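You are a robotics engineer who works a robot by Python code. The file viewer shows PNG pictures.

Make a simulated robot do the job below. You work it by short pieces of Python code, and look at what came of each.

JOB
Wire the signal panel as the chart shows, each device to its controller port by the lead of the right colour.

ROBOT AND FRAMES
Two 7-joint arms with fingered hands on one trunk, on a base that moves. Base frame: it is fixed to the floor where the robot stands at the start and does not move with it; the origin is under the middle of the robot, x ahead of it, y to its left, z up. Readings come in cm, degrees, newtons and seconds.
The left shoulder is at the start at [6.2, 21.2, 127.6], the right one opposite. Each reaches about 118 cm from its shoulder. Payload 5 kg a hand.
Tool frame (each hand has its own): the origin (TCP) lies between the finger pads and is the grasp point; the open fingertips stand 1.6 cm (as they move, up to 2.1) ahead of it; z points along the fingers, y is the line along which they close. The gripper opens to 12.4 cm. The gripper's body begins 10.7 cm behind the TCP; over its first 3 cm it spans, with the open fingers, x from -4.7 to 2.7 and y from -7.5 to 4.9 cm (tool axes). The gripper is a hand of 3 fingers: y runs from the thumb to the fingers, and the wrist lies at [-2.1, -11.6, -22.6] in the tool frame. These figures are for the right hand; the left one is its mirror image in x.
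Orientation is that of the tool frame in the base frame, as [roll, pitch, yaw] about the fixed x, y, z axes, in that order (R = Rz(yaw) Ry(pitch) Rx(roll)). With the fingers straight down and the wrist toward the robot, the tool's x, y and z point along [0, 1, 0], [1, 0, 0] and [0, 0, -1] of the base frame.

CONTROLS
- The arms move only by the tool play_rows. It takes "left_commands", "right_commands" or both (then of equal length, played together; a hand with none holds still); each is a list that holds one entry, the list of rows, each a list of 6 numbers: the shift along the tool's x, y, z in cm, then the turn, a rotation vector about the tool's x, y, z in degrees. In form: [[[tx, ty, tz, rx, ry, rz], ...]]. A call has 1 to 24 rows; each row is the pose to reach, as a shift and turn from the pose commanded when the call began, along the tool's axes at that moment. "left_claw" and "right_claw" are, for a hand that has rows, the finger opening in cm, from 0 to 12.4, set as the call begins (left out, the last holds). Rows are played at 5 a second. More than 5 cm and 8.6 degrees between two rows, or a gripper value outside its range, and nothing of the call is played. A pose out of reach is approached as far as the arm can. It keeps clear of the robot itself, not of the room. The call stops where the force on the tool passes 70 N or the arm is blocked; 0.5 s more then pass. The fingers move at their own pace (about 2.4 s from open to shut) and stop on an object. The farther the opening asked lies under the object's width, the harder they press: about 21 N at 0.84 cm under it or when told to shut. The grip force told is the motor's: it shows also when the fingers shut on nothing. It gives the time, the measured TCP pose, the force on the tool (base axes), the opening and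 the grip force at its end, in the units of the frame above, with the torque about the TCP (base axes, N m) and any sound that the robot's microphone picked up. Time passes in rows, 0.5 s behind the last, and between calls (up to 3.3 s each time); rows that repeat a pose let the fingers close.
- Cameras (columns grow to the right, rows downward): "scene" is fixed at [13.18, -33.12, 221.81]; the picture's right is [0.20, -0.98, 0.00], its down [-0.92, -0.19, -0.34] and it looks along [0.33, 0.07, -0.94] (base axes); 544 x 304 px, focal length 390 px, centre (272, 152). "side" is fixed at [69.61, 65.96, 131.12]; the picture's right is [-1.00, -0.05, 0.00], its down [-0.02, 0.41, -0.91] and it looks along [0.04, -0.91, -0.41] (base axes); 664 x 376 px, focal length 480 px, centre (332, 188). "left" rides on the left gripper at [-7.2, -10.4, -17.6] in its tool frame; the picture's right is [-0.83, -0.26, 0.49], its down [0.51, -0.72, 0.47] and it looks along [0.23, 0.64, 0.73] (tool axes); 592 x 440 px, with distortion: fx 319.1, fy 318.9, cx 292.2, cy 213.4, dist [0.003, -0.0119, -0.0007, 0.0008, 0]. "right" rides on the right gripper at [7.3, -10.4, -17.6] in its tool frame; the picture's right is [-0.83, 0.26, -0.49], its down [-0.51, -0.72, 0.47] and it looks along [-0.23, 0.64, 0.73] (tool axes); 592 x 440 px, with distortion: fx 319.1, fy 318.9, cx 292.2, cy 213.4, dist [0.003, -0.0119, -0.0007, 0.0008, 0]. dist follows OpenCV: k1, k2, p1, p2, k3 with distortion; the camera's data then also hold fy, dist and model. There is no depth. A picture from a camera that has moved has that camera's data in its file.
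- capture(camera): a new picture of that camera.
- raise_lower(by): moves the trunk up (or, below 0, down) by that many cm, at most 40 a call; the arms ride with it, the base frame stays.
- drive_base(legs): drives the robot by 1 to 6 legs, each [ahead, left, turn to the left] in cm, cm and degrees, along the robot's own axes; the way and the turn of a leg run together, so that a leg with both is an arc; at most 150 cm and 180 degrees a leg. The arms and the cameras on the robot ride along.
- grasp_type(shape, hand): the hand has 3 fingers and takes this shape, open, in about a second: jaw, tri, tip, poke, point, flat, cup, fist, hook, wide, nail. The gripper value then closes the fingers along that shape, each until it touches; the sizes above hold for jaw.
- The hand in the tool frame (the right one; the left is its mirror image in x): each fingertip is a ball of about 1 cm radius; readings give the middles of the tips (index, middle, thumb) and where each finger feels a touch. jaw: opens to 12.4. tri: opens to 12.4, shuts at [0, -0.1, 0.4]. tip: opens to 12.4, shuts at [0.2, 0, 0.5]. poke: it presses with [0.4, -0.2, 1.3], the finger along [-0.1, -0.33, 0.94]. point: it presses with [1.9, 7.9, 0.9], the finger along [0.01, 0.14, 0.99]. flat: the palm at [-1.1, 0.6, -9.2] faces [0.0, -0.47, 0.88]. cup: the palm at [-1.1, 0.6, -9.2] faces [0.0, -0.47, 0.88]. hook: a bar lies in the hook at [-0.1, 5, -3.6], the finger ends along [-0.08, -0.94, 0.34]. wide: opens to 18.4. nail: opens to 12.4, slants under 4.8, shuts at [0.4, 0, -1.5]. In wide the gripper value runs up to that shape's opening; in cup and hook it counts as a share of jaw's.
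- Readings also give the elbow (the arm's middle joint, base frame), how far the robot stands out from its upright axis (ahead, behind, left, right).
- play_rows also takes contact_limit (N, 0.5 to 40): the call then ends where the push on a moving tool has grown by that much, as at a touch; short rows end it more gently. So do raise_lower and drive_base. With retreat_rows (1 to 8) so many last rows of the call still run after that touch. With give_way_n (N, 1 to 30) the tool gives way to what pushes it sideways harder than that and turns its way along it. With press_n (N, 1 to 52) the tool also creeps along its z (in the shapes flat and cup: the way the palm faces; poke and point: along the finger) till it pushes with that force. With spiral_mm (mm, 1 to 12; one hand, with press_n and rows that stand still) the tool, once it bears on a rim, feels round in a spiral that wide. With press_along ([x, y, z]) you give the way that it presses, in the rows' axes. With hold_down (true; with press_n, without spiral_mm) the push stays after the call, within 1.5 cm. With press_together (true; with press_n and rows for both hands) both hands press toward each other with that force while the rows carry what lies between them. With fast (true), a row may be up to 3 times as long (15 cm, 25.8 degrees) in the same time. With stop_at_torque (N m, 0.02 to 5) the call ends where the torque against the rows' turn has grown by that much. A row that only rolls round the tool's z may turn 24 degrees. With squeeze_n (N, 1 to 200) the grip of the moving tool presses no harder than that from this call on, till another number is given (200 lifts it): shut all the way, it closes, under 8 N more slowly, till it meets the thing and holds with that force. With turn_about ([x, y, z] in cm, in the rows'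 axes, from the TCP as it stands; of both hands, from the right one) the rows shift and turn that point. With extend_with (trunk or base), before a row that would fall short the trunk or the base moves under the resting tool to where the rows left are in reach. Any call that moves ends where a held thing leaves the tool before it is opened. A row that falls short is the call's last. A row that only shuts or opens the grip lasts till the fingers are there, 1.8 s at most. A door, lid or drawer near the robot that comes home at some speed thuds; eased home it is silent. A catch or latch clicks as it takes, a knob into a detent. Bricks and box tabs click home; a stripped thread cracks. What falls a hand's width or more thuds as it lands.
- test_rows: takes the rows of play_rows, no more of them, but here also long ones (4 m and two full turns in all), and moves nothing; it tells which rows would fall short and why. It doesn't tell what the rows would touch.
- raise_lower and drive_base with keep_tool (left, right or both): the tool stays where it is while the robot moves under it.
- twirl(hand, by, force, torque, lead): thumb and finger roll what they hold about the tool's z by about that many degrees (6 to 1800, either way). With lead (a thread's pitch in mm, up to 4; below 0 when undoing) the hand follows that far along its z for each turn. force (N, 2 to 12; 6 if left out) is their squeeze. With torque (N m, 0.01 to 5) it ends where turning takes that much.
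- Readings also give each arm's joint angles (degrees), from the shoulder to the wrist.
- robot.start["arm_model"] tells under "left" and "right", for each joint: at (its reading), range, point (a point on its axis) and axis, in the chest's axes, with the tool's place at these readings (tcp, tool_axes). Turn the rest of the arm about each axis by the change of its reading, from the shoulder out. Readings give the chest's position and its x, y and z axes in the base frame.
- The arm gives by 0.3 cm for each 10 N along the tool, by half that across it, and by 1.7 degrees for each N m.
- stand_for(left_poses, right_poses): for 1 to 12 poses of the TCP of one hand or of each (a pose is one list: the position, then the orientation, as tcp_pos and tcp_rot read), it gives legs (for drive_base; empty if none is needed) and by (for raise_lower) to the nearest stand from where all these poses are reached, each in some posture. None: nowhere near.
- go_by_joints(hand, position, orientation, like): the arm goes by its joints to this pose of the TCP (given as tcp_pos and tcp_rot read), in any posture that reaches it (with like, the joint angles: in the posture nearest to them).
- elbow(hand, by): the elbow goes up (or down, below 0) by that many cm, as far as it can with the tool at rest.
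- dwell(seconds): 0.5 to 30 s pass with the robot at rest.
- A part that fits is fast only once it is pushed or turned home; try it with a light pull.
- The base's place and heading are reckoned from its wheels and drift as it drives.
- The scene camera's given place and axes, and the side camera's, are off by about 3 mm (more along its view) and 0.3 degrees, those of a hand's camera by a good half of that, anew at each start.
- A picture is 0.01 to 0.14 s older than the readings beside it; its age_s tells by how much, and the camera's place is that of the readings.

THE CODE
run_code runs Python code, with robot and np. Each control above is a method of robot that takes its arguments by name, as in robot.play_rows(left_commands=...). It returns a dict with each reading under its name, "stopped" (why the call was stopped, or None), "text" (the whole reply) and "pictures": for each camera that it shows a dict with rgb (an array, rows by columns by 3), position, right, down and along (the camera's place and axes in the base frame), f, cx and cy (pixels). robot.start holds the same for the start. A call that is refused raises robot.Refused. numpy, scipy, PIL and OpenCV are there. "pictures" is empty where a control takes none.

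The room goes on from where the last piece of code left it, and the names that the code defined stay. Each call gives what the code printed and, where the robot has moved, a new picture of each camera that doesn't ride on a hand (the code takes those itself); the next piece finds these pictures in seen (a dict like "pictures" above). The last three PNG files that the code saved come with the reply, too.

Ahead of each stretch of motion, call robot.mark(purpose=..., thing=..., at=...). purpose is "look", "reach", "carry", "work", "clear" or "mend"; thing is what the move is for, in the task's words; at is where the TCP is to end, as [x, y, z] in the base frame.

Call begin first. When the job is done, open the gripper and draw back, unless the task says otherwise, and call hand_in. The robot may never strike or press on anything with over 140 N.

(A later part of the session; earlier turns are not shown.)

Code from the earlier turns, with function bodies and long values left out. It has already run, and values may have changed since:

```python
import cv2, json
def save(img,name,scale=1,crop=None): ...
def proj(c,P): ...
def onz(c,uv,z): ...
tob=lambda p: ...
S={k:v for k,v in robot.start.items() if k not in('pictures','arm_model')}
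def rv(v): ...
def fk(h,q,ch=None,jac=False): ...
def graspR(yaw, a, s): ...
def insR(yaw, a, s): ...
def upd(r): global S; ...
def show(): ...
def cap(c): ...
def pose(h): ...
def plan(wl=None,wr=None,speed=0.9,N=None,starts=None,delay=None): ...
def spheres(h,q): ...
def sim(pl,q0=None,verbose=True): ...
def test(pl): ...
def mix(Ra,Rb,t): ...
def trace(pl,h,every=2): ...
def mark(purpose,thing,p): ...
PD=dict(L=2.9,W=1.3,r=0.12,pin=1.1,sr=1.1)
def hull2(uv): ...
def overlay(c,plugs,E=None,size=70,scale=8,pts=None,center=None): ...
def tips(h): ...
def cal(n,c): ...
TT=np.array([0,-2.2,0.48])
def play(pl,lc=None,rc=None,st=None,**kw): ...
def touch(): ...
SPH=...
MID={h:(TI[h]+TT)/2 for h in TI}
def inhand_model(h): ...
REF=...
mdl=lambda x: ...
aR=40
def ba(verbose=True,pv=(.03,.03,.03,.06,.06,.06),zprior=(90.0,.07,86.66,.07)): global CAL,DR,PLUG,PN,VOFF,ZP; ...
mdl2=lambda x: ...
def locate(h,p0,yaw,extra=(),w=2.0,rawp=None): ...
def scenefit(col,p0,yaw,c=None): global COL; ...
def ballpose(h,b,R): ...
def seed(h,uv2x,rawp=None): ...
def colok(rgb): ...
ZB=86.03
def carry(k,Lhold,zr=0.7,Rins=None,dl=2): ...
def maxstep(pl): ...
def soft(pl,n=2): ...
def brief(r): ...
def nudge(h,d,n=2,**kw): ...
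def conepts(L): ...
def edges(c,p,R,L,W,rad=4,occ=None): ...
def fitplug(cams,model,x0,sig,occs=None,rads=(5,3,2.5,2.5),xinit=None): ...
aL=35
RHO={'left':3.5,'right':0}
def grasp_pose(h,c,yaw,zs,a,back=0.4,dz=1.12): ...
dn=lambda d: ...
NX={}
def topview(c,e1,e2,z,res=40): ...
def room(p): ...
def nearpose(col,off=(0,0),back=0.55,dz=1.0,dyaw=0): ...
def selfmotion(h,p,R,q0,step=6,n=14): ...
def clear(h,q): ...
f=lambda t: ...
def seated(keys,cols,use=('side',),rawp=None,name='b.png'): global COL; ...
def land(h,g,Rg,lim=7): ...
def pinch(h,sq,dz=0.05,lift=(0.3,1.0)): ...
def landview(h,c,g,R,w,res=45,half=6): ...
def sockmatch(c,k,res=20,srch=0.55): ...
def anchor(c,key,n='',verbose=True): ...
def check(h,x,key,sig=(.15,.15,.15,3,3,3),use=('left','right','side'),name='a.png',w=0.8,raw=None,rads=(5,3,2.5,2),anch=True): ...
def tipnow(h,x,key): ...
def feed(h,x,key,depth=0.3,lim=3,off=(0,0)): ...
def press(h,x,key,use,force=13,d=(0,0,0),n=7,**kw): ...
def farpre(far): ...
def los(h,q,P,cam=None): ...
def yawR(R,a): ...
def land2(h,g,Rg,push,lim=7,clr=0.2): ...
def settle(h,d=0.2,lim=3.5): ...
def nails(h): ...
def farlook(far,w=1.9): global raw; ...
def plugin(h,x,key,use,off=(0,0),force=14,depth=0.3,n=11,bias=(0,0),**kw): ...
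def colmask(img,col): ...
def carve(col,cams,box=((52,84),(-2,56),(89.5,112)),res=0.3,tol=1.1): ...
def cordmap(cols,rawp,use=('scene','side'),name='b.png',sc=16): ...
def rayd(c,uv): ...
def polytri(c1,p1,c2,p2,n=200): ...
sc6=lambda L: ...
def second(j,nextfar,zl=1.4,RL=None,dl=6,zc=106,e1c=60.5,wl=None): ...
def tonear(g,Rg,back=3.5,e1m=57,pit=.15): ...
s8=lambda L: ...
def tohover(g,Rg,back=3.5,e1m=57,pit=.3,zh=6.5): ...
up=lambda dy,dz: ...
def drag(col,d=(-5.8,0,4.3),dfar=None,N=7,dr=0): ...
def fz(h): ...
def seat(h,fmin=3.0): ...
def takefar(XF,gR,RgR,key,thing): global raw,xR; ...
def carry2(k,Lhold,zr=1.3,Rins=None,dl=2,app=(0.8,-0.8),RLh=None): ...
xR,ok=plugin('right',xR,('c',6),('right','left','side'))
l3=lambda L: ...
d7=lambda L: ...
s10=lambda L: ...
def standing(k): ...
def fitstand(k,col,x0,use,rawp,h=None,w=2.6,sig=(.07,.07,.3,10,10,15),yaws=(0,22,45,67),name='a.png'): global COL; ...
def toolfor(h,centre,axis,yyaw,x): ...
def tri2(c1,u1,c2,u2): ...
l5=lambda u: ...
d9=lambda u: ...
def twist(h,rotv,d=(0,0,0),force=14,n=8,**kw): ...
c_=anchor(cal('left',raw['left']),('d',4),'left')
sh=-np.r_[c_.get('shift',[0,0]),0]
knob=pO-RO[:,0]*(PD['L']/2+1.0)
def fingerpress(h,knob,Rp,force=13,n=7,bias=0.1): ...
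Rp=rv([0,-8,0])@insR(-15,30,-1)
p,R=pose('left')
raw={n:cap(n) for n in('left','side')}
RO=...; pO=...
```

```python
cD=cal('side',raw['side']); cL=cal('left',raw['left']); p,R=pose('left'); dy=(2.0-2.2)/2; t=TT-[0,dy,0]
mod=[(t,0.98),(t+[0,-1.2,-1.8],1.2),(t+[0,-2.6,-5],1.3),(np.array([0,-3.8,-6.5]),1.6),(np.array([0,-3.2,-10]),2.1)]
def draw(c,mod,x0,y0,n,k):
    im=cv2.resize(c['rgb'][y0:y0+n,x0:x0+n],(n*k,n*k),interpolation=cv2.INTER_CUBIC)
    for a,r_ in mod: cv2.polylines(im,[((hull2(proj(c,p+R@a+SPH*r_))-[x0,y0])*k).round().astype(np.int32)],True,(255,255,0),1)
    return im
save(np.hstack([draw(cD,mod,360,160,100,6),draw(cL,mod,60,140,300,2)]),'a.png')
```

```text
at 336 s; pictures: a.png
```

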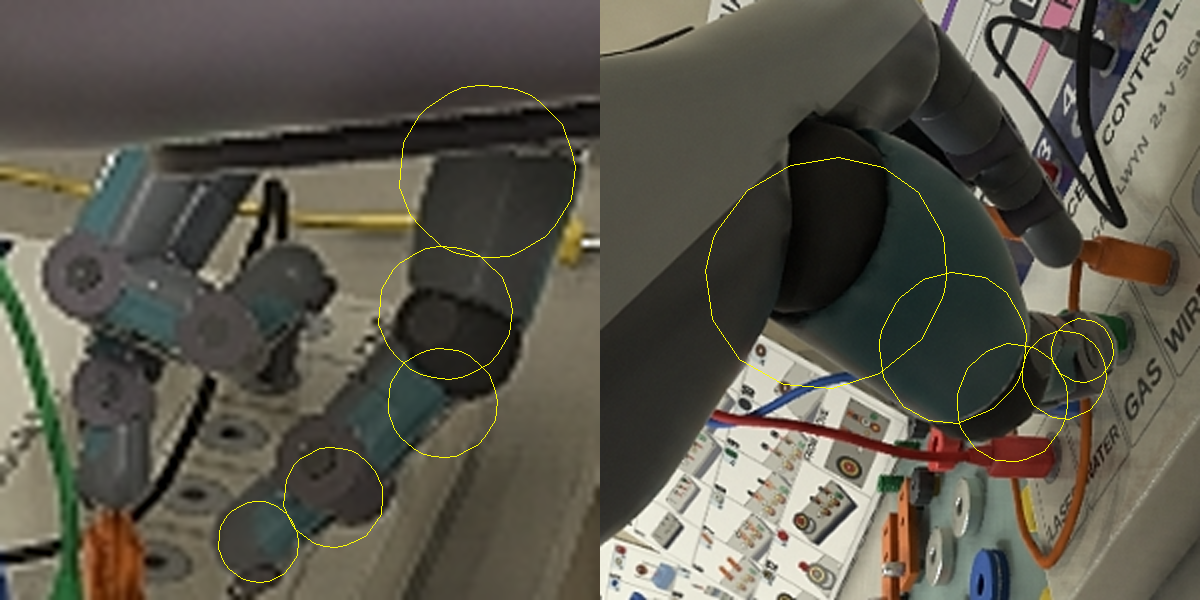

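```python
COL='purple'; raw={n:cap(n) for n in('scene',)}
for k in('purple','yellow'):
    x,n=scenefit(k,NX[k] if k=='purple' else [55.7,-9.6],180); print(k,x,n)
    if n>7: NX[k]=x
g,Rg=nearpose('purple',(0,0),back=0.5)
def tohover(g,Rg,back=3.5,e1m=57,pit=.3,zh=6.5,full=False):
    p,R=pose('left'); pre=g+Rg@[0,0,-2.6]+[0,0,0.5]; hov=pre+[0.8,0.3,zh]; f=lambda t:p[1]+(hov[1]-p[1])*t
    ya=np.degrees(np.arctan2(Rg[1,1],Rg[0,1])-np.arctan2(R[1,1],R[0,1])); Rm=mix(yawR(R,ya),Rg,pit)
    wl=[(p+[0,0,0.8],R),(p-R[:,2]*back+[0,0,1.5],R),([e1m,f(.58),104],Rm),(hov,mix(Rm,Rg,.92) if full else Rg)]+([(pre,Rg)] if full else [])
    pl=soft(plan(wl,None,speed=0.95,delay={'left':2})); sim({'left':pl['left']+[(pre,Rg),(g,Rg)]}); print(len(pl['left']),maxstep(pl)); test(pl); return pl,pre
pl,pre=tohover(g,Rg,pit=.12,full=True)
qs=sim({'left':pl['left']+[(g,Rg)]},verbose=False)
for q in selfmotion('left',g,Rg,qs['left'],step=10,n=4): print(q.round(),tob(fk('left',q)[2][3]).round(),clear('left',q))
for c,r_,n in spheres('left',qs['left']): print(n,c.round(1),r_)
```

```text
purple [ 58.35  -0.8   86.68 179.97] 14
yellow [ 55.72  -9.9   86.68 180.1 ] 15
row 6 left ik short
row 7 left ik short
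row 8 left ik short
rows 28 {('left', 'bench'): (3.5, 'hand', 27), ('left', 'box'): (0.4, 'hand', 27), ('left', 'chart'): (5.7, 'fore', 25), ('left', 'plugs'): (1.4, 'fore', 27), 'arms': (4.1, 'hand', 'hand', 22)}
  left [ 101.   19. -105.   70.  149.  -72.  -36.] elbow [ 54.  43. 116.]
26 0.94
left hand would fall short: row 8, 9 (row 8: joint 4 at its end (1 is at the shoulder); short by 1.0 cm and 8.0 degrees; another posture of the arm reaches the last pose; with extend_with the robot looks for a place from which the rows are in reach)
left fingertips at the last pose, as now bent (base frame): [[56.1, -23.7, 89.2], [62.5, -23.7, 91.7], [57.8, -20.0, 89.4]]
[ 86.  20. -79.  70. 126. -82. -24.] [ 51.  43. 107.] {'bench': 3.5, 'box': 0.4, 'chart': 6.6, 'plugs': -1.0}
[ 90.  20. -86.  70. 132. -79. -27.] [ 52.  43. 109.] {'bench': 3.5, 'box': 0.4, 'chart': 6.6, 'plugs': -0.4}
[ 94.  20. -92.  70. 137. -76. -29.] [ 53.  43. 111.] {'bench': 3.5, 'box': 0.4, 'chart': 6.6, 'plugs': 0.2}
[ 97.  20. -99.  70. 143. -74. -32.] [ 53.  43. 114.] {'bench': 3.5, 'box': 0.4, 'chart': 6.6, 'plugs': 0.8}
[ 101.   19. -105.   70.  149.  -72.  -36.] [ 54.  43. 116.] {'bench': 3.5, 'box': 0.4, 'chart': 6.6, 'plugs': 1.4}
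[ 104.   18. -111.   70.  155.  -70.  -39.] [ 55.  42. 118.] {'bench': 3.5, 'box': 0.4, 'chart': 6.6, 'plugs': 1.9}
[ 108.   17. -117.   70.  161.  -69.  -42.] [ 55.  41. 121.] {'bench': 3.5, 'box': 0.4, 'chart': 6.6, 'plugs': 2.5}
upper [ 26.9  36.9 122.9] 6.5
upper [ 36.   38.8 120.6] 6.5
upper [ 45.1  40.7 118.4] 6.5
upper [ 54.3  42.5 116.1] 6.5
fore [ 58.   37.7 113.5] 5.5
fore [ 61.7  32.8 111. ] 5.5
fore [ 65.4  27.9 108.5] 7
fore [ 69.1  23.  105.9] 7.5
fore [ 72.8  18.1 103.4] 7
fore [ 76.5  13.2 100.8] 5.5
fore [79.   9.9 99.1] 5.5
wrist [75.4  6.8 96.4] 4.8
hand [71.3  3.1 94.7] 3.8
hand [68.9 -2.3 92.7] 3.2
hand [66.7  2.7 92.6] 2.5
cam [ 69.5   8.5 103.9] 2.5
at 336 s; pictures: scene, side
```

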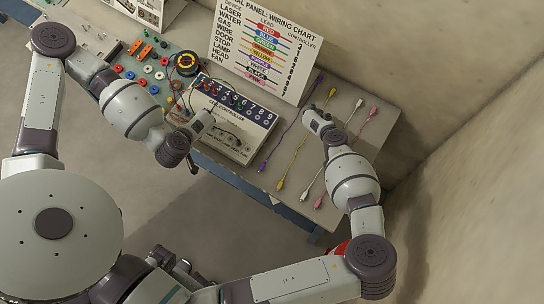

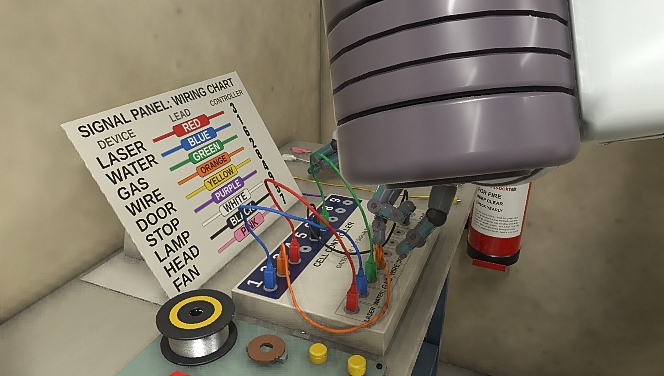

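```python
def tohover(g,Rg,back=3.5,e1m=59,pit=.12,zh=6.5,fm=.62,zm=104):
    p,R=pose('left'); pre=g+Rg@[0,0,-2.6]+[0,0,0.6]; hov=pre+[0.8,0.3,zh]; f=lambda t:p[1]+(hov[1]-p[1])*t
    ya=np.degrees(np.arctan2(Rg[1,1],Rg[0,1])-np.arctan2(R[1,1],R[0,1])); Rm=mix(yawR(R,ya),Rg,pit)
    wl=[(p+[0,0,0.9],R),(p-R[:,2]*back+[0,0,1.5],R),([e1m,f(fm),zm],Rm),(hov,mix(Rm,Rg,.92)),(pre,Rg)]
    pl=soft(plan(wl,None,speed=0.95,delay={'left':1})); sim({'left':pl['left']+[(g,Rg)]}); print(len(pl['left']),maxstep(pl)); test(pl); return pl,pre
for kw in(dict(e1m=60,fm=.75,pit=.2,back=3,zm=103),dict(e1m=61,fm=.8,pit=.12,back=3,zm=103)):
    pl,pre=tohover(g,Rg,**kw); trace(pl,'left',3)
```

```text
rows 26 {('left', 'bench'): (3.5, 'hand', 25), ('left', 'box'): (0.4, 'hand', 25), ('left', 'chart'): (5.8, 'fore', 24), ('left', 'plugs'): (1.6, 'fore', 25), 'arms': (4.1, 'hand', 'hand', 21)}
  left [ 103.   19. -108.   70.  152.  -71.  -37.] elbow [ 55.  42. 117.]
25 0.91
every row is in reach
    0 [59. 26. 95.] [ 116.   44. -116.  140.   24. -102.   80.] [ 47.  61. 127.] 
    3 [ 58.  20. 101.] [ 120.   40. -110.  141.   32. -102.   76.] [ 49.  58. 130.] 
    6 [ 58.  15. 102.] [ 123.   43. -109.  141.   33.  -79.   60.] [ 48.  61. 132.] 
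    9 [ 59.  11. 103.] [ 127.   46. -110.  136.   42.  -53.   39.] [ 46.  63. 134.] 
    12 [ 60.   6. 103.] [ 134.   43. -118.  125.   76.  -27.    3.] [ 46.  61. 138.] 
    15 [ 61.   2. 102.] [ 124.   37. -109.  108.  120.  -38.  -28.] [ 50.  56. 133.] 
    18 [ 62.   1. 100.] [ 116.   29. -104.   91.  138.  -57.  -32.] [ 53.  50. 128.] 
    21 [62. -1. 93.] [ 106.   20. -104.   71.  150.  -73.  -34.] [ 55.  43. 120.] 
    24 [61. -1. 89.] [ 102.   18. -105.   67.  150.  -74.  -36.] [ 55.  42. 117.] 
rows 26 {('left', 'bench'): (3.5, 'hand', 25), ('left', 'box'): (0.4, 'hand', 25), ('left', 'chart'): (5.8, 'fore', 24), ('left', 'plugs'): (1.9, 'fore', 25), 'arms': (4.2, 'hand', 'hand', 21)}
  left [ 104.   18. -110.   70.  154.  -70.  -38.] elbow [ 55.  42. 118.]
25 0.94
every row is in reach
    0 [59. 26. 95.] [ 116.   44. -116.  140.   24. -102.   80.] [ 47.  61. 127.] 
    3 [ 58.  20. 101.] [ 120.   39. -110.  141.   31. -102.   76.] [ 50.  58. 130.] 
    6 [ 59.  14. 102.] [ 123.   41. -111.  141.   30.  -80.   60.] [ 48.  60. 132.] 
    9 [ 60.   9. 103.] [ 127.   44. -112.  136.   36.  -52.   41.] [ 47.  62. 134.] 
    12 [ 61.   4. 103.] [ 138.   38. -123.  124.   67.  -20.   11.] [ 47.  58. 141.] 
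    15 [ 62.   2. 102.] [ 129.   34. -115.  108.  124.  -33.  -31.] [ 51.  54. 137.] 
    18 [62.  0. 99.] [ 119.   28. -109.   91.  142.  -54.  -35.] [ 54.  49. 130.] 
    21 [62. -1. 93.] [ 108.   19. -108.   72.  154.  -72.  -36.] [ 55.  43. 122.] 
    24 [61. -1. 89.] [ 105.   17. -109.   67.  154.  -73.  -38.] [ 55.  41. 119.]
at 336 s; pictures: scene, side
```

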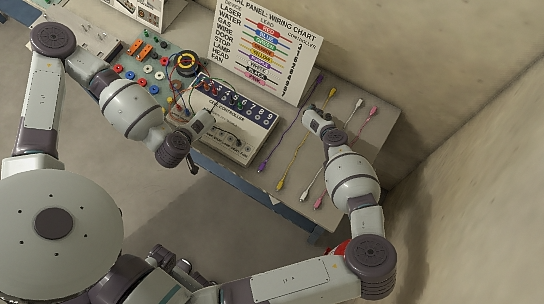

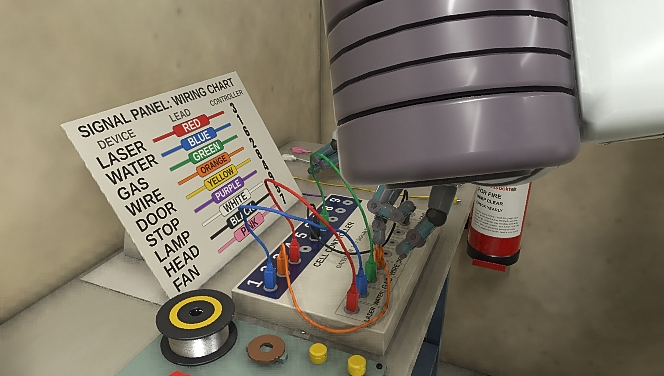

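```python
pl,pre=tohover(g,Rg,e1m=60,fm=.75,pit=.2,back=3,zm=103)
mark('reach','purple lead, near plug',g)
r=play(pl,lc=1.7); show()
raw={n:cap(n) for n in('left','side')}
x,im=locate('left',NX['purple'],180,w=1.7); save(im,'a.png'); save(raw['left']['rgb'],'b.png',1.4); save(raw['side']['rgb'],'c.png',3.5,crop=(210,130,460,350))
```

```text
rows 26 {('left', 'bench'): (3.5, 'hand', 25), ('left', 'box'): (0.4, 'hand', 25), ('left', 'chart'): (5.8, 'fore', 24), ('left', 'plugs'): (1.6, 'fore', 25), 'arms': (4.1, 'hand', 'hand', 21)}
  left [ 103.   19. -108.   70.  152.  -71.  -37.] elbow [ 55.  42. 117.]
25 0.91
every row is in reach
left tcp [61.28 -1.03 88.33] q [ 96.  19. -93.  67. 140. -78. -30.] elbow [ 54.  42. 112.] wrist [ 81.  10. 100.] F [ 0.29 -0.21 -1.  ] w 1.59 g 0.0
right tcp [87.06 -9.95 89.72] q [ 120.   44. -126.   91.   -2.    4.   31.] elbow [ 40. -43. 129.] wrist [ 71. -21. 106.] F [ 0.75 -0.9  -0.1 ] w 1.91 g 0.1
left purple [ 58.34  -0.89  86.68 178.25] 0.12 [68]
at 342 s; pictures: scene, side, a.png, b.png, c.png
```

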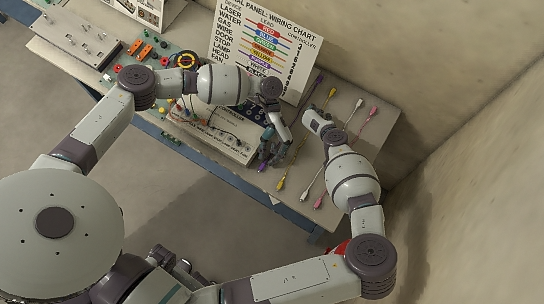

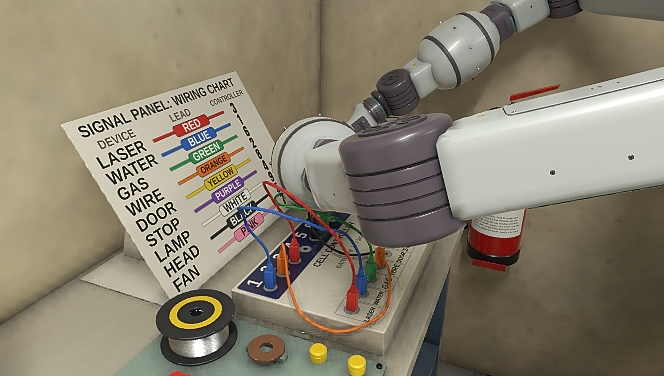

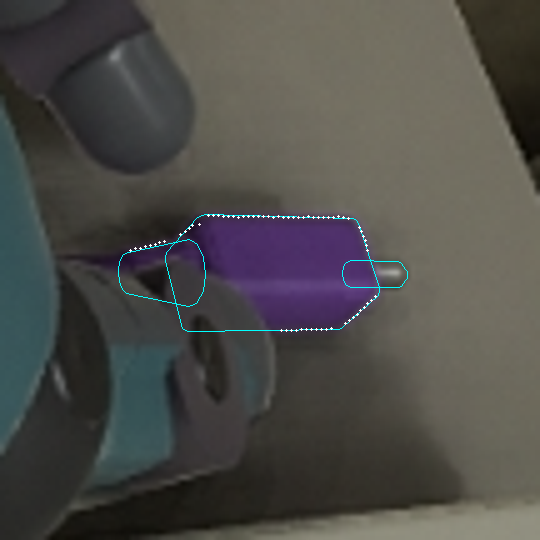

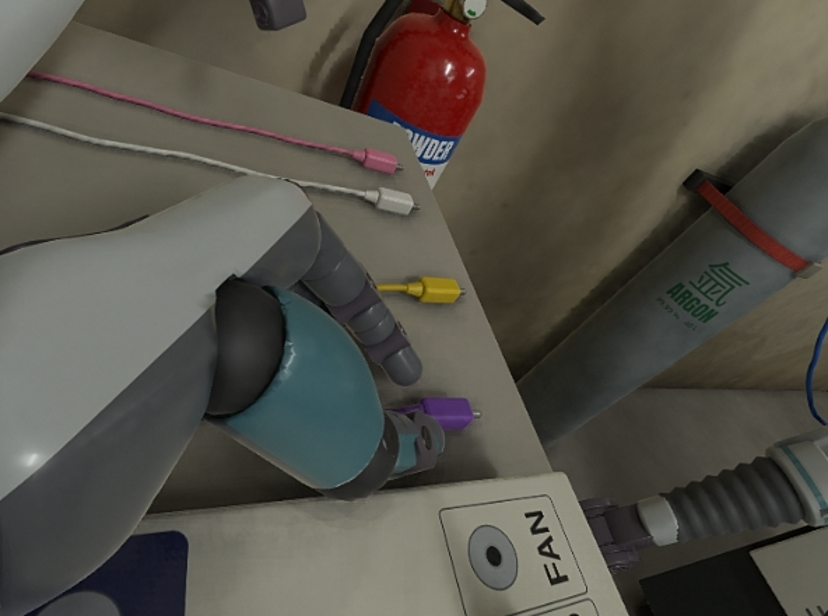

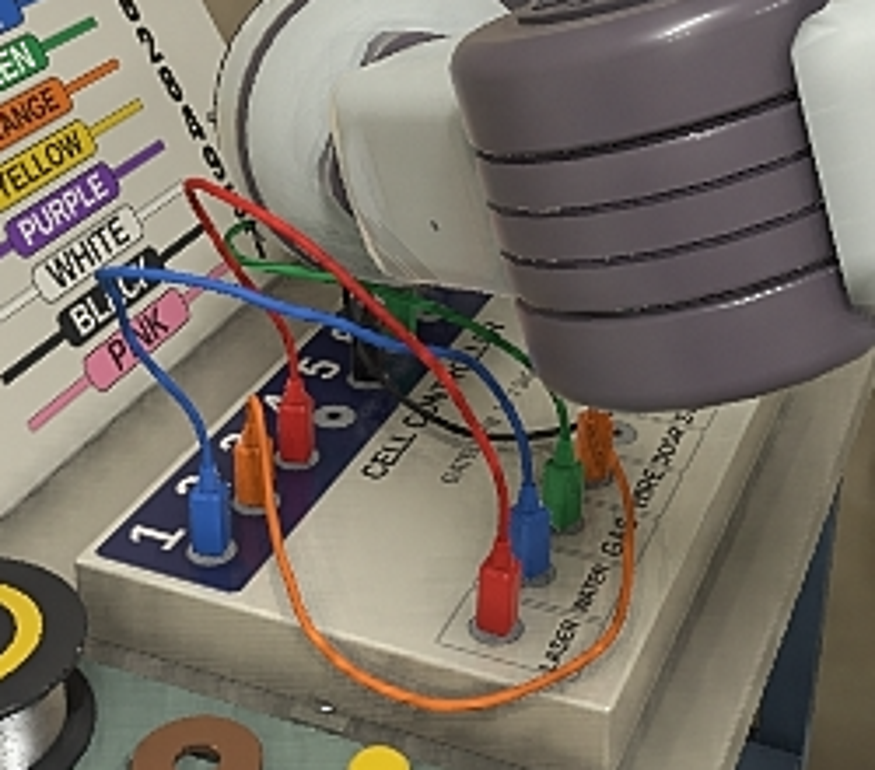

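```python
NX['purple']=x; print(clear('left',S['left_joint angles']))
r=upd(robot.elbow(hand='left',by=6)); show()
g,Rg=nearpose('purple',(0,0.0),back=0.45,dz=0.95)
qs=sim({'left':[(g,Rg)]}); 
mark('reach','purple lead, near plug',g+[0,-0.6,0])
r=land2('left',g,Rg,-0.6,lim=9)
raw={n:cap(n) for n in('left',)}
x,im=locate('left',NX['purple']+[0,-0.6,0,0],180,w=1.7); save(im,'a.png'); print(grasp_pose('left',x,180,ZB,aL,back=0.45,dz=1.0)[0]-pose('left')[0])
```

```text
{'bench': 4.4, 'box': 1.3, 'chart': 5.1, 'plugs': 1.1}
left tcp [61.16 -1.06 88.21] q [ 104.   17. -109.   66.  154.  -74.  -38.] elbow [ 55.  41. 118.] wrist [ 81.  10. 100.] F [-0.16  0.15  0.5 ] w 1.59 g 0.1
right tcp [ 87.06 -10.03  89.67] q [ 119.   44. -125.   91.   -2.    4.   31.] elbow [ 40. -43. 129.] wrist [ 71. -21. 106.] F [-0.65  0.61  0.4 ] w 1.91 g 0.1
rows 1 {('left', 'bench'): (3.4, 'hand', 0), ('left', 'box'): (0.4, 'hand', 0), ('left', 'plugs'): (1.7, 'fore', 0)}
  left [ 103.   19. -109.   71.  153.  -70.  -38.] elbow [ 55.  42. 118.]
tcp-g [0.07 0.13 0.18] F [ 1.18 -0.31  3.3 ] tips z [1.16 1.22] [[0.51, 1.98, 1.57], None, [0.84, -2.22, 1.53]]
left purple [ 58.33  -1.5   86.68 178.07] 0.13 [53]
[-0.08 -0.14 -0.13]
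at 345 s; pictures: scene, side, a.png
```

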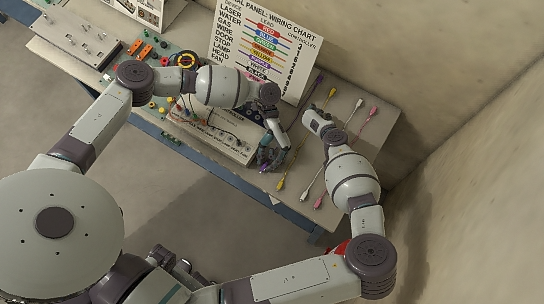

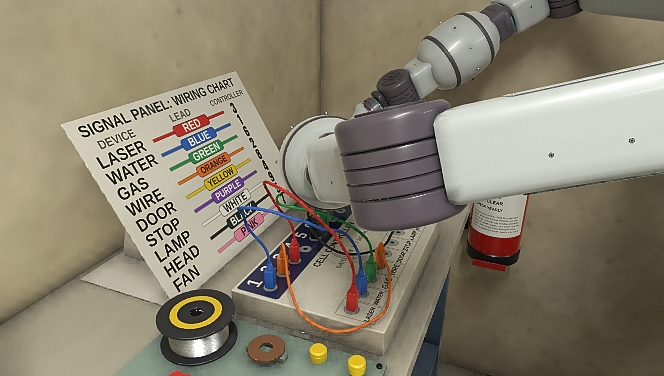

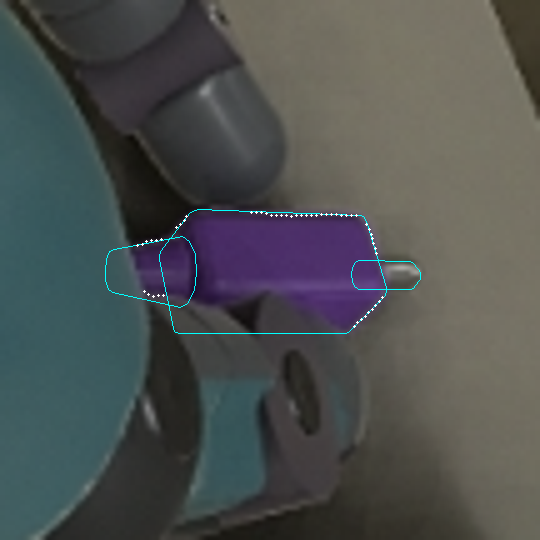

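```python
r=pinch('left',12,dz=0.08); show()
xL,raw=check('left',[0.95,-0.1,-0.65,5,0,-3],('d',6),sig=(.3,.08,.15,3,3,4),use=('left',),w=0.8,anch=False)
pl,far=drag('purple',d=(-16.5,-2.5,5),dfar=[-17.3,-0.9],N=13,dr=4)
```

```text
['time_s: 347.0']
w  g 5.6 F [ 0.56 -0.65  0.1 ] [[-0.28, 1.4, 0.52], [1.21, -0.39, -6.89], [0.0, -1.61, 0.38]] [[-0.21, 0.68, 0.55], None, [-0.14, -0.68, 0.27]]
left tcp [59.29 -1.38 88.32] q [ 97.  20. -96.  71. 141. -75. -30.] elbow [ 54.  43. 113.] wrist [ 79.   9. 100.] F [ 0.56 -0.65  0.1 ] w 1.13 g 5.6
right tcp [86.92 -9.9  89.7 ] q [ 120.   44. -126.   91.   -2.    4.   31.] elbow [ 40. -43. 129.] wrist [ 71. -21. 106.] F [0.15 1.33 0.3 ] w 1.91 g 0.1
left x [ 0.81  0.   -0.52  3.04  2.02 -4.87] rms 0.13 n [44] axis [-1.    0.09 -0.03] tip-sock [ -4.55 -18.98  -2.26]
rows 14 {('left', 'bench'): (4.9, 'hand', 0), ('left', 'box'): (1.9, 'hand', 0), ('left', 'plugs'): (1.7, 'fore', 0), ('right', 'wall'): (5.6, 'upper', 6), 'arms': (5.9, 'fore', 'hand', 13)}
  left [ 99.  27. -99. 101. 136. -56. -15.] elbow [ 52.  49. 115.]
  right [ 121.   43. -126.  104.   -2.   -9.   31.] elbow [ 40. -42. 130.]
0.33
every row is in reach
at 347 s; pictures: scene, side, a.png
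```

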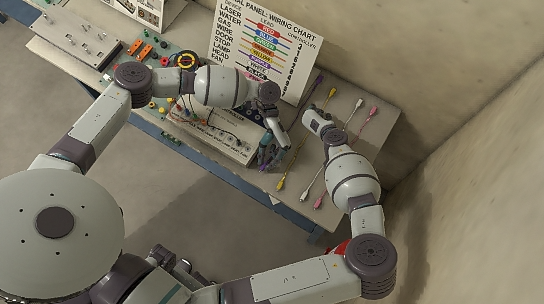

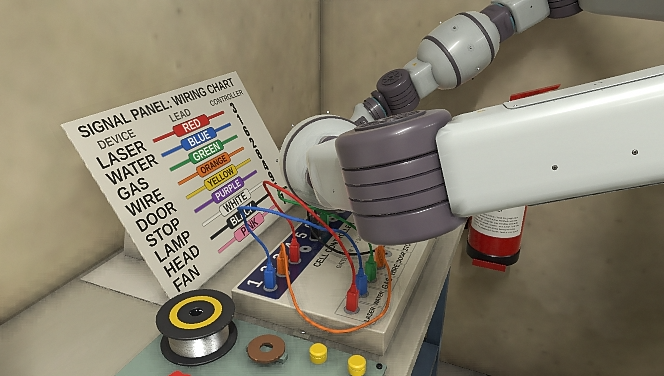

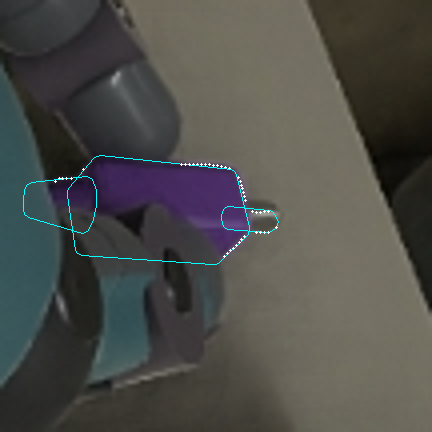

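```python
pl,far=drag('purple',d=(-16,-3,6.2),dfar=[-17.3,-1.0],N=13,dr=4)
mark('carry','purple lead',pl['left'][-1][0])
r=play(pl); show(); touch()
XF,gR,RgR=farlook(far); save(raw['right']['rgb'],'b.png',1.3)
sim(plan(None,[(gR,RgR)]))
```

```text
rows 14 {('left', 'bench'): (4.9, 'hand', 0), ('left', 'box'): (2.0, 'hand', 0), ('left', 'plugs'): (1.8, 'fore', 0), ('right', 'wall'): (5.6, 'upper', 6)}
  left [100.  27. -98. 101. 137. -57. -14.] elbow [ 53.  48. 116.]
  right [ 121.   43. -126.  104.   -2.   -9.   31.] elbow [ 40. -42. 130.]
0.33
every row is in reach
left tcp [43.35 -4.71 94.56] q [100.  26. -98. 101. 136. -57. -14.] elbow [ 53.  48. 116.] wrist [ 63.   6. 106.] F [-0.03  0.09  0.4 ] w 1.0 g 4.9
right tcp [80.88 -1.79 90.46] q [ 121.   43. -126.  103.   -1.   -9.   31.] elbow [ 41. -42. 129.] wrist [ 65. -13. 107.] F [ 0.75 -0.9   0.5 ] w 1.91 g 0.0
   left_torque: [-0.01, 0.02, -0.04]
   left_fingertips: [[-0.28, 1.4, 0.52], [1.18, -0.28, -7.03], [-0.01, -1.56, 0.36]]
   left_touch: [[-0.17, 0.7, 0.5], -, [-0.1, -0.64, 0.43]]
   right_torque: [0.01, -0.02, -0.05]
   right_fingertips: [[0.18, 1.86, 0.61], [-1.32, -0.4, -5.77], [-0.03, -2.17, 0.3]]
far [84.25 -2.19 86.69  3.18] 0.25 39
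rows 2 {('right', 'bench'): (4.7, 'cam', 1), ('right', 'box'): (4.5, 'hand', 1)}
  right [ 116.   42. -122.   96.   -4.   -3.   30.] elbow [ 41. -42. 126.]
at 350 s; pictures: scene, side, a.png, b.png
```

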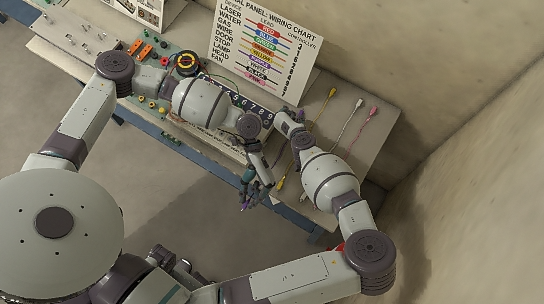

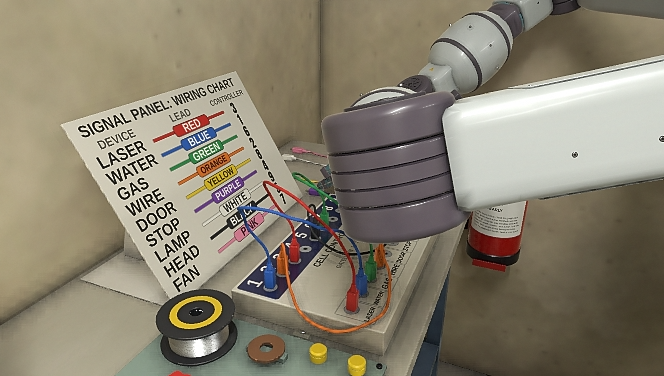

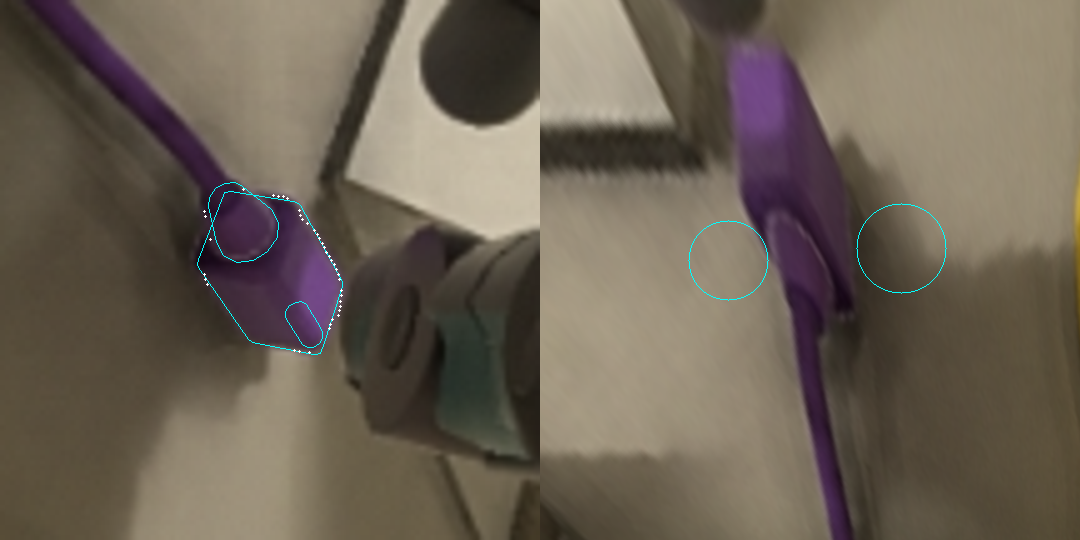

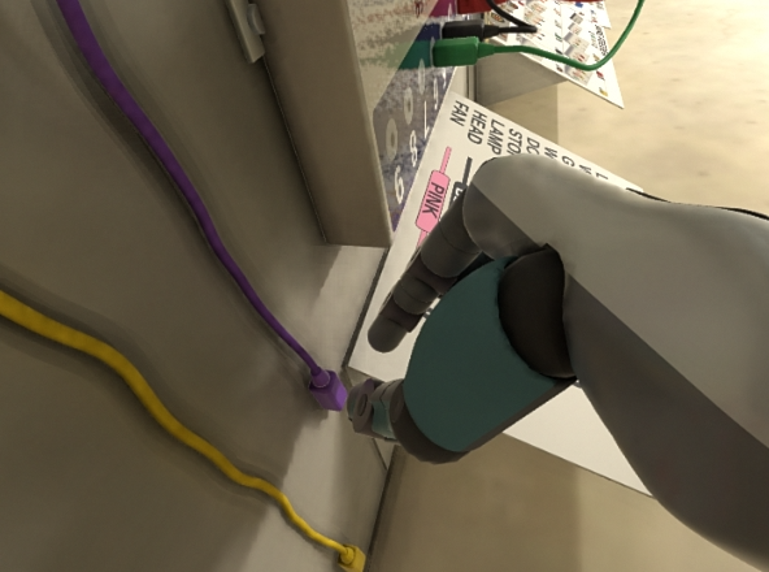

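```python
def takefar(XF,gR,RgR,key,thing):
    global raw,xR
    mark('reach',thing,gR)
    r=land('right',gR+[0,0.05,-0.14],RgR,lim=12); seat('right')
    raw={n:cap(n) for n in('right',)}
    x,im=locate('right',XF,XF[3],w=1.9); save(im,'b.png'); e=gR-pose('right')[0]; print(e)
    if nails('right') and abs(e[0])<0.35 and abs(e[1])<0.3:
        r=pinch('right',None,dz=0.03); show()
        xR,raw=check('right',[0.8,0.1,-0.9,0,0,0],key,sig=(.2,.1,.2,4,4,4),use=('right',),w=0.8,anch=False); return True
takefar(XF,gR,RgR,('c',4),'purple lead, far plug')
raw={n:cap(n) for n in('scene','side','right')}
save(raw['scene']['rgb'],'c.png',6,crop=(160,40,290,170))
```

```text
tcp-g [-0.08  0.17  0.27] F [-1.32 -0.17  3.8 ] tips z [1.01 1.37] [[0.59, 2.21, 1.73], None, None]
right purple [83.92 -2.09 86.68  3.1 ] 0.26 [29]
[ 0.08 -0.22 -0.13]
['time_s: 354.7', 'stopped in row 6 (right hand): the held thing left the tool; the commanded pose is now the measured one']
w  g 16.6 F [ 0.6  -1.06  1.  ] [[0.44, -0.07, 0.33], [-1.32, -0.4, -5.77], [-0.9, -0.49, 0.05]] None
left tcp [43.3  -4.72 94.67] q [100.  26. -98. 101. 136. -57. -14.] elbow [ 53.  48. 116.] wrist [ 63.   6. 107.] F [ 0.07 -0.19 -0.3 ] w 0.77 g 4.9
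right tcp [83.3  -1.97 87.72] q [ 116.   42. -122.   96.   -4.   -3.   29.] elbow [ 42. -42. 127.] wrist [ 68. -14. 104.] F [ 0.6  -1.06  1.  ] w 0.01 g 16.6
right x [ 0.8  0.1 -0.9  0.   0.   0. ] rms 9 n [0] axis [1.   0.06 0.01] tip-sock [ 13.33 -27.05  -3.14]
at 355 s; pictures: scene, side, b.png, a.png, c.png
```

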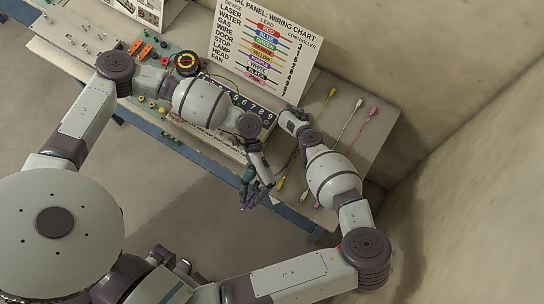

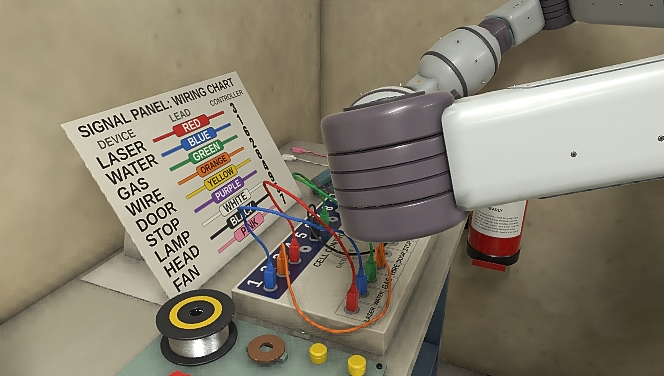

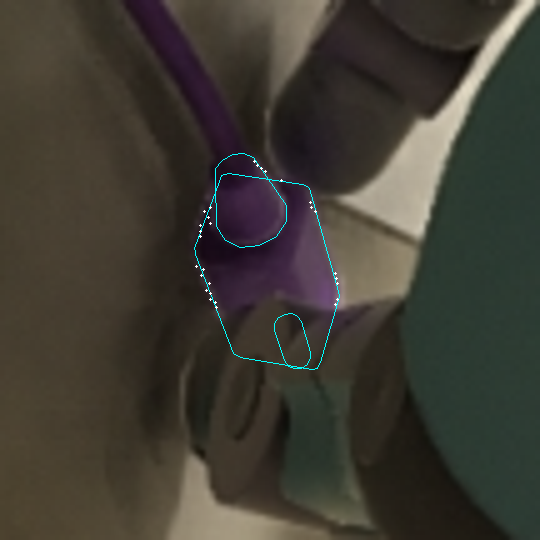

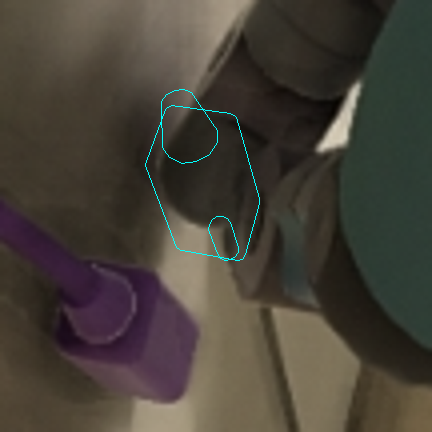

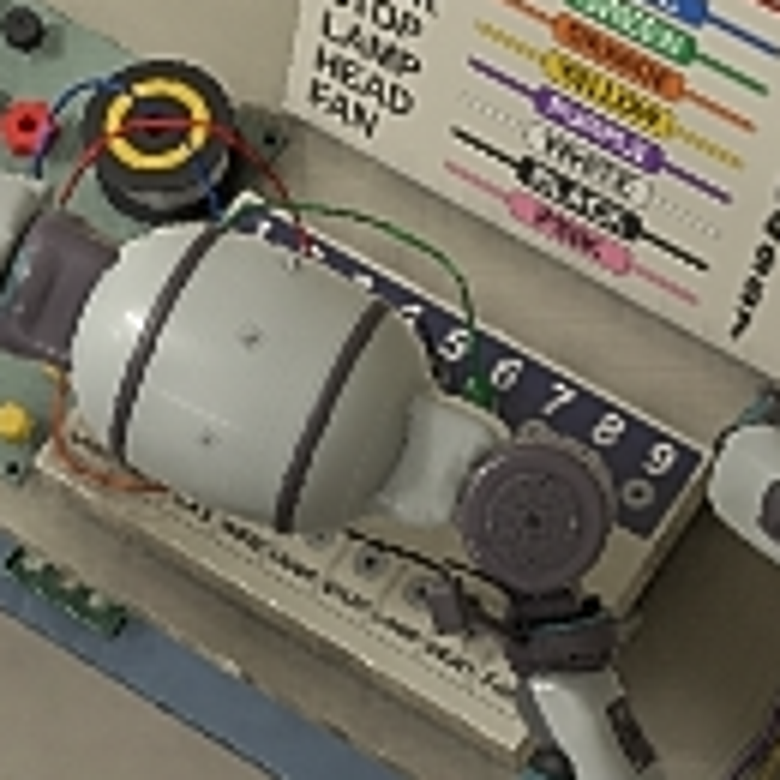

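```python
def grasp_pose(h,c,yaw,zs,a,back=0.4,dz=1.12):
    u=np.array([np.cos(np.radians(yaw)),np.sin(np.radians(yaw)),0]); R=graspR(yaw,a,-1)
    Rr=rv(u*abs(RHO[h]))
    if ((Rr@R)[2,1]>0)==(RHO[h]>0): Rr=Rr.T
    R=Rr@R; b=np.array([c[0],c[1],zs+dz])-u*back; return b-R@MID[h],R
RHO['right']=-2.0
print(grasp_pose('right',[80,0],0,ZB,aR)[1][:,1],grasp_pose('left',[80,0],180,ZB,aL)[1][:,1])
c=dict(cal('right',raw['right']),pin=False); save(raw['right']['rgb'],'b.png',1.4)
cen=proj(c,inhand_model('right')(xR)[0]+inhand_model('right')(xR)[1][:,0]*1.2)[0]; uv=cen+(np.array([125,333])-216)/4; P0=onz(c,uv,ZB+.65); print(uv,P0)
best=None
for y0 in(-10,0,10,20):
    x,rms,E=fitplug([c],mdl,list(P0)+[y0,0,0],[.8,.8,.05,10,3,15],rads=(8,5,3,2.5)); print(x,rms,len(E[0][0]))
    if best is None or len(E[0][0])-60*rms>best[0]: best=(len(E[0][0])-60*rms,x,E)
_,x,E=best; save(overlay(c,[mdl(x)[:2]],E[0],108,5),'a.png')
```

```text
[0.   1.   0.03] [-0.   -1.   -0.06]
[264.52 321.19] [83.41 -5.12 86.68]
[83.57 -5.4  86.68 -5.31 -0.66 -8.67] 0.15598959337813767 13
[ 84.49  -4.94  86.69  -0.4    0.28 -23.8 ] 0.26850511588558423 6
[84.57 -4.52 86.68  9.68 -1.91  0.36] 0.4611520605406234 15
[84.01 -4.57 86.68 22.96  1.34  0.26] 0.6596449717424266 28
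at 355 s; pictures: b.png, a.png
```

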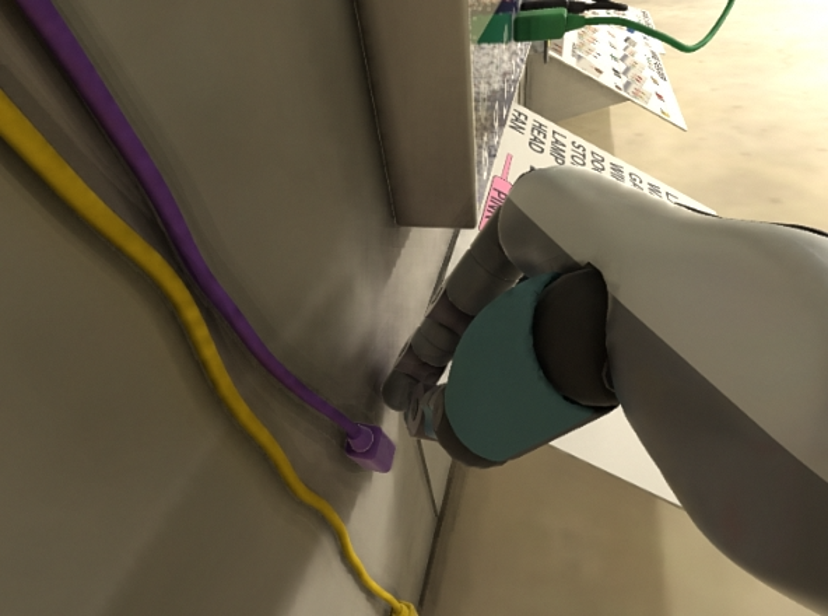

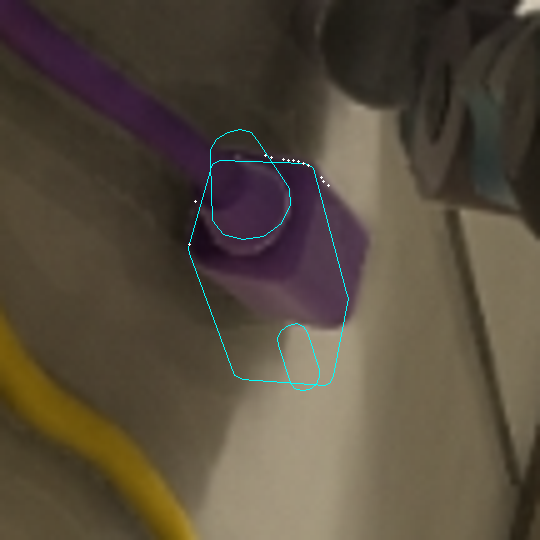

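```python
TMIN=dict(purple=0.16,green=0.22)
def colok(rgb):
    ref=np.array(REF[COL],float); ch=rgb/(rgb.sum(-1,keepdims=True)+1e-6); d=np.linalg.norm(ch-ref/ref.sum(),axis=-1)
    if COL=='black': return (rgb.mean(-1)<75)
    if COL=='white': return (rgb.mean(-1)>85)&(d<0.07)
    v=ref/ref.sum()-np.array([.36,.34,.30]); w=ch-np.array([.36,.34,.30]); t=w@v/(v@v)
    return (t>TMIN.get(COL,0.33))&(np.linalg.norm(w-np.multiply.outer(t,v),axis=-1)<0.42*np.linalg.norm(v)*np.maximum(t,.6))
print(REF, c['rgb'][325,268],c['rgb'][318,275],c['rgb'][330,258])
best=None
for y0 in(10,20,30,40):
  for p0 in([83.8,-4.7],[83.3,-4.9]):
    x,rms,E=fitplug([c],mdl,p0+[ZB+.65,y0,0,0],[.8,.8,.03,10,2,5],rads=(8,5,3,2.5)); print(x,round(rms,2),len(E[0][0]))
    if best is None or len(E[0][0])-60*rms>best[0]: best=(len(E[0][0])-60*rms,x,E)
_,x,E=best; save(overlay(c,[mdl(x)[:2]],E[0],108,5),'a.png'); XF=x[:4].copy()
```

```text
{'orange': (190, 85, 25), 'blue': (38, 70, 140), 'red': (190, 28, 28), 'purple': (85, 35, 120), 'green': (28, 110, 45), 'yellow': (195, 155, 25), 'pink': (195, 100, 125), 'white': (200, 198, 185), 'black': (35, 35, 35)} [72 48 69] [80 59 76] [86 65 69]
[83.6  -4.99 86.68 13.28 -1.12 -2.13] 0.19 59
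[83.61 -5.   86.68 12.64 -0.87 -2.02] 0.22 58
[83.71 -4.9  86.68 13.67  0.21 12.03] 0.57 55
[83.58 -4.89 86.68 22.32  0.27 22.04] 0.74 34
[83.49 -4.84 86.68 23.22 -1.01  6.18] 0.52 46
[83.52 -4.84 86.68 23.64 -1.13  7.01] 0.44 42
[83.85 -5.29 86.68 68.18  0.55 -0.83] 0.32 20
[83.6  -4.77 86.68 23.2   0.29 -2.69] 0.33 42
at 355 s; pictures: a.png
```

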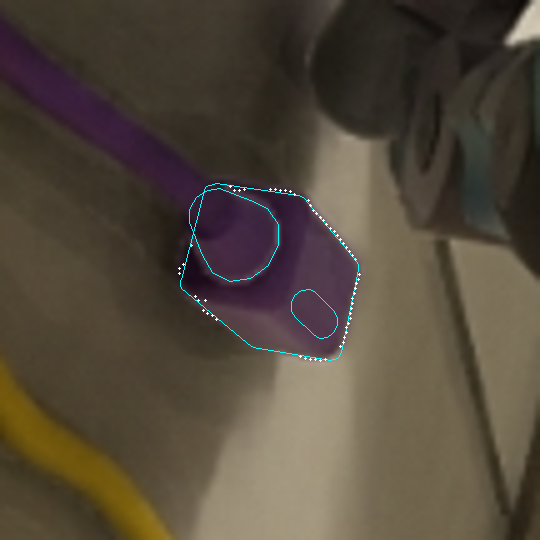

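```python
gR,RgR=grasp_pose('right',XF,XF[3],ZB,aR,back=0.55,dz=1.03); p,R=pose('right'); pre=gR+RgR@[0,0,-1.6]+[0,0,1.0]
pl=plan(None,[(p+[-0.8,-0.3,1.6],mix(R,RgR,.2)),(pre+[0,0.6,0.3],mix(R,RgR,.85)),(pre,RgR)],speed=0.6); sim({'right':pl['right']+[(gR,RgR)]}); test(pl)
mark('mend','purple lead, far plug',gR)
r=play(pl,rc=1.9)
XF2,gR,RgR=farlook(XF[:2]); print(XF2)
if np.linalg.norm(XF2[:2]-XF[:2])>0.6 or abs(XF2[3]-XF[3])>7: print('mismatch')
```

```text
rows 5 {('right', 'bench'): (4.3, 'cam', 4), ('right', 'box'): (5.4, 'hand', 0), ('right', 'wall'): (3.9, 'upper', 3), ('right', 'ext'): (4.8, 'fore', 4)}
  right [ 113.   46. -119.   91.   -6.   14.   24.] elbow [ 39. -44. 125.]
every row is in reach
far [83.37 -5.   86.67  4.27] 0.82 51
[83.37 -5.   86.67  4.27]
mismatch
at 356 s; pictures: scene, side, a.png
```

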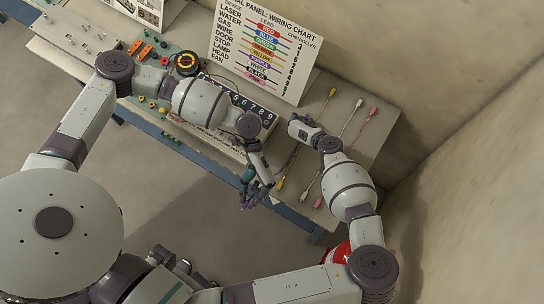

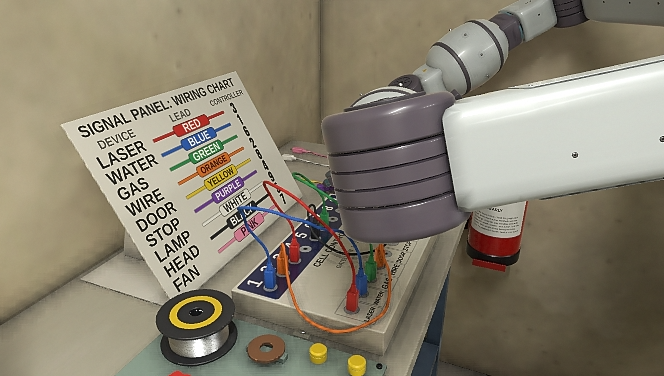

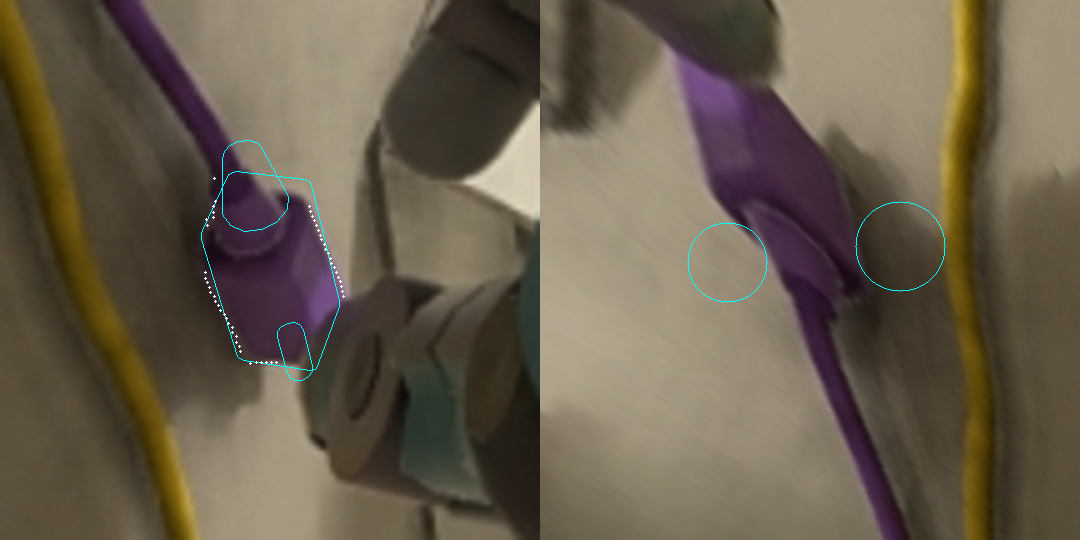

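```python
x,im=locate('right',XF,XF[3],w=1.9); save(im,'a.png')
if np.linalg.norm(x[:2]-XF[:2])<0.5 and abs(x[3]-XF[3])<6:
    XF=x; gR,RgR=grasp_pose('right',XF,XF[3],ZB,aR,back=0.5,dz=1.03)
    g_=gR+[0,0,-0.16]; r=play({'right':[(g_+RgR@[0,0,-0.4]+[0,0,0.6],RgR),(g_+[0,0,0.3],RgR),(g_,RgR)]},contact_limit=12)
    print(pose('right')[0]-gR,'F',tob(S['right_wrist_force']),tips('right')[[0,2],2]-ZB,S.get('right_touch')); seat('right',5)
    raw={n:cap(n) for n in('right',)}; x,im=locate('right',XF,XF[3],w=1.9); save(im,'b.png'); print(grasp_pose('right',x,x[3],ZB,aR,back=0.5,dz=1.03)[0]-pose('right')[0],tips('right')[[0,2],2]-ZB)
```

```text
right purple [83.52 -5.03 86.68 13.47] 0.16 [58]
[-0.09  0.05 -0.  ] F [0.12 0.26 3.3 ] [0.93 1.15] [[0.62, 2.28, 1.78], None, [0.25, -2.51, 1.59]]
  seat F [ 1.42 -0.97  7.2 ] [[0.63, 2.29, 1.69], None, [0.34, -2.45, 1.76]]
right purple [83.75 -4.78 86.7  20.3 ] 0.33 [37]
[0.34 0.09 0.01] [1.02 1.11]
at 358 s; pictures: scene, side, a.png, b.png
```

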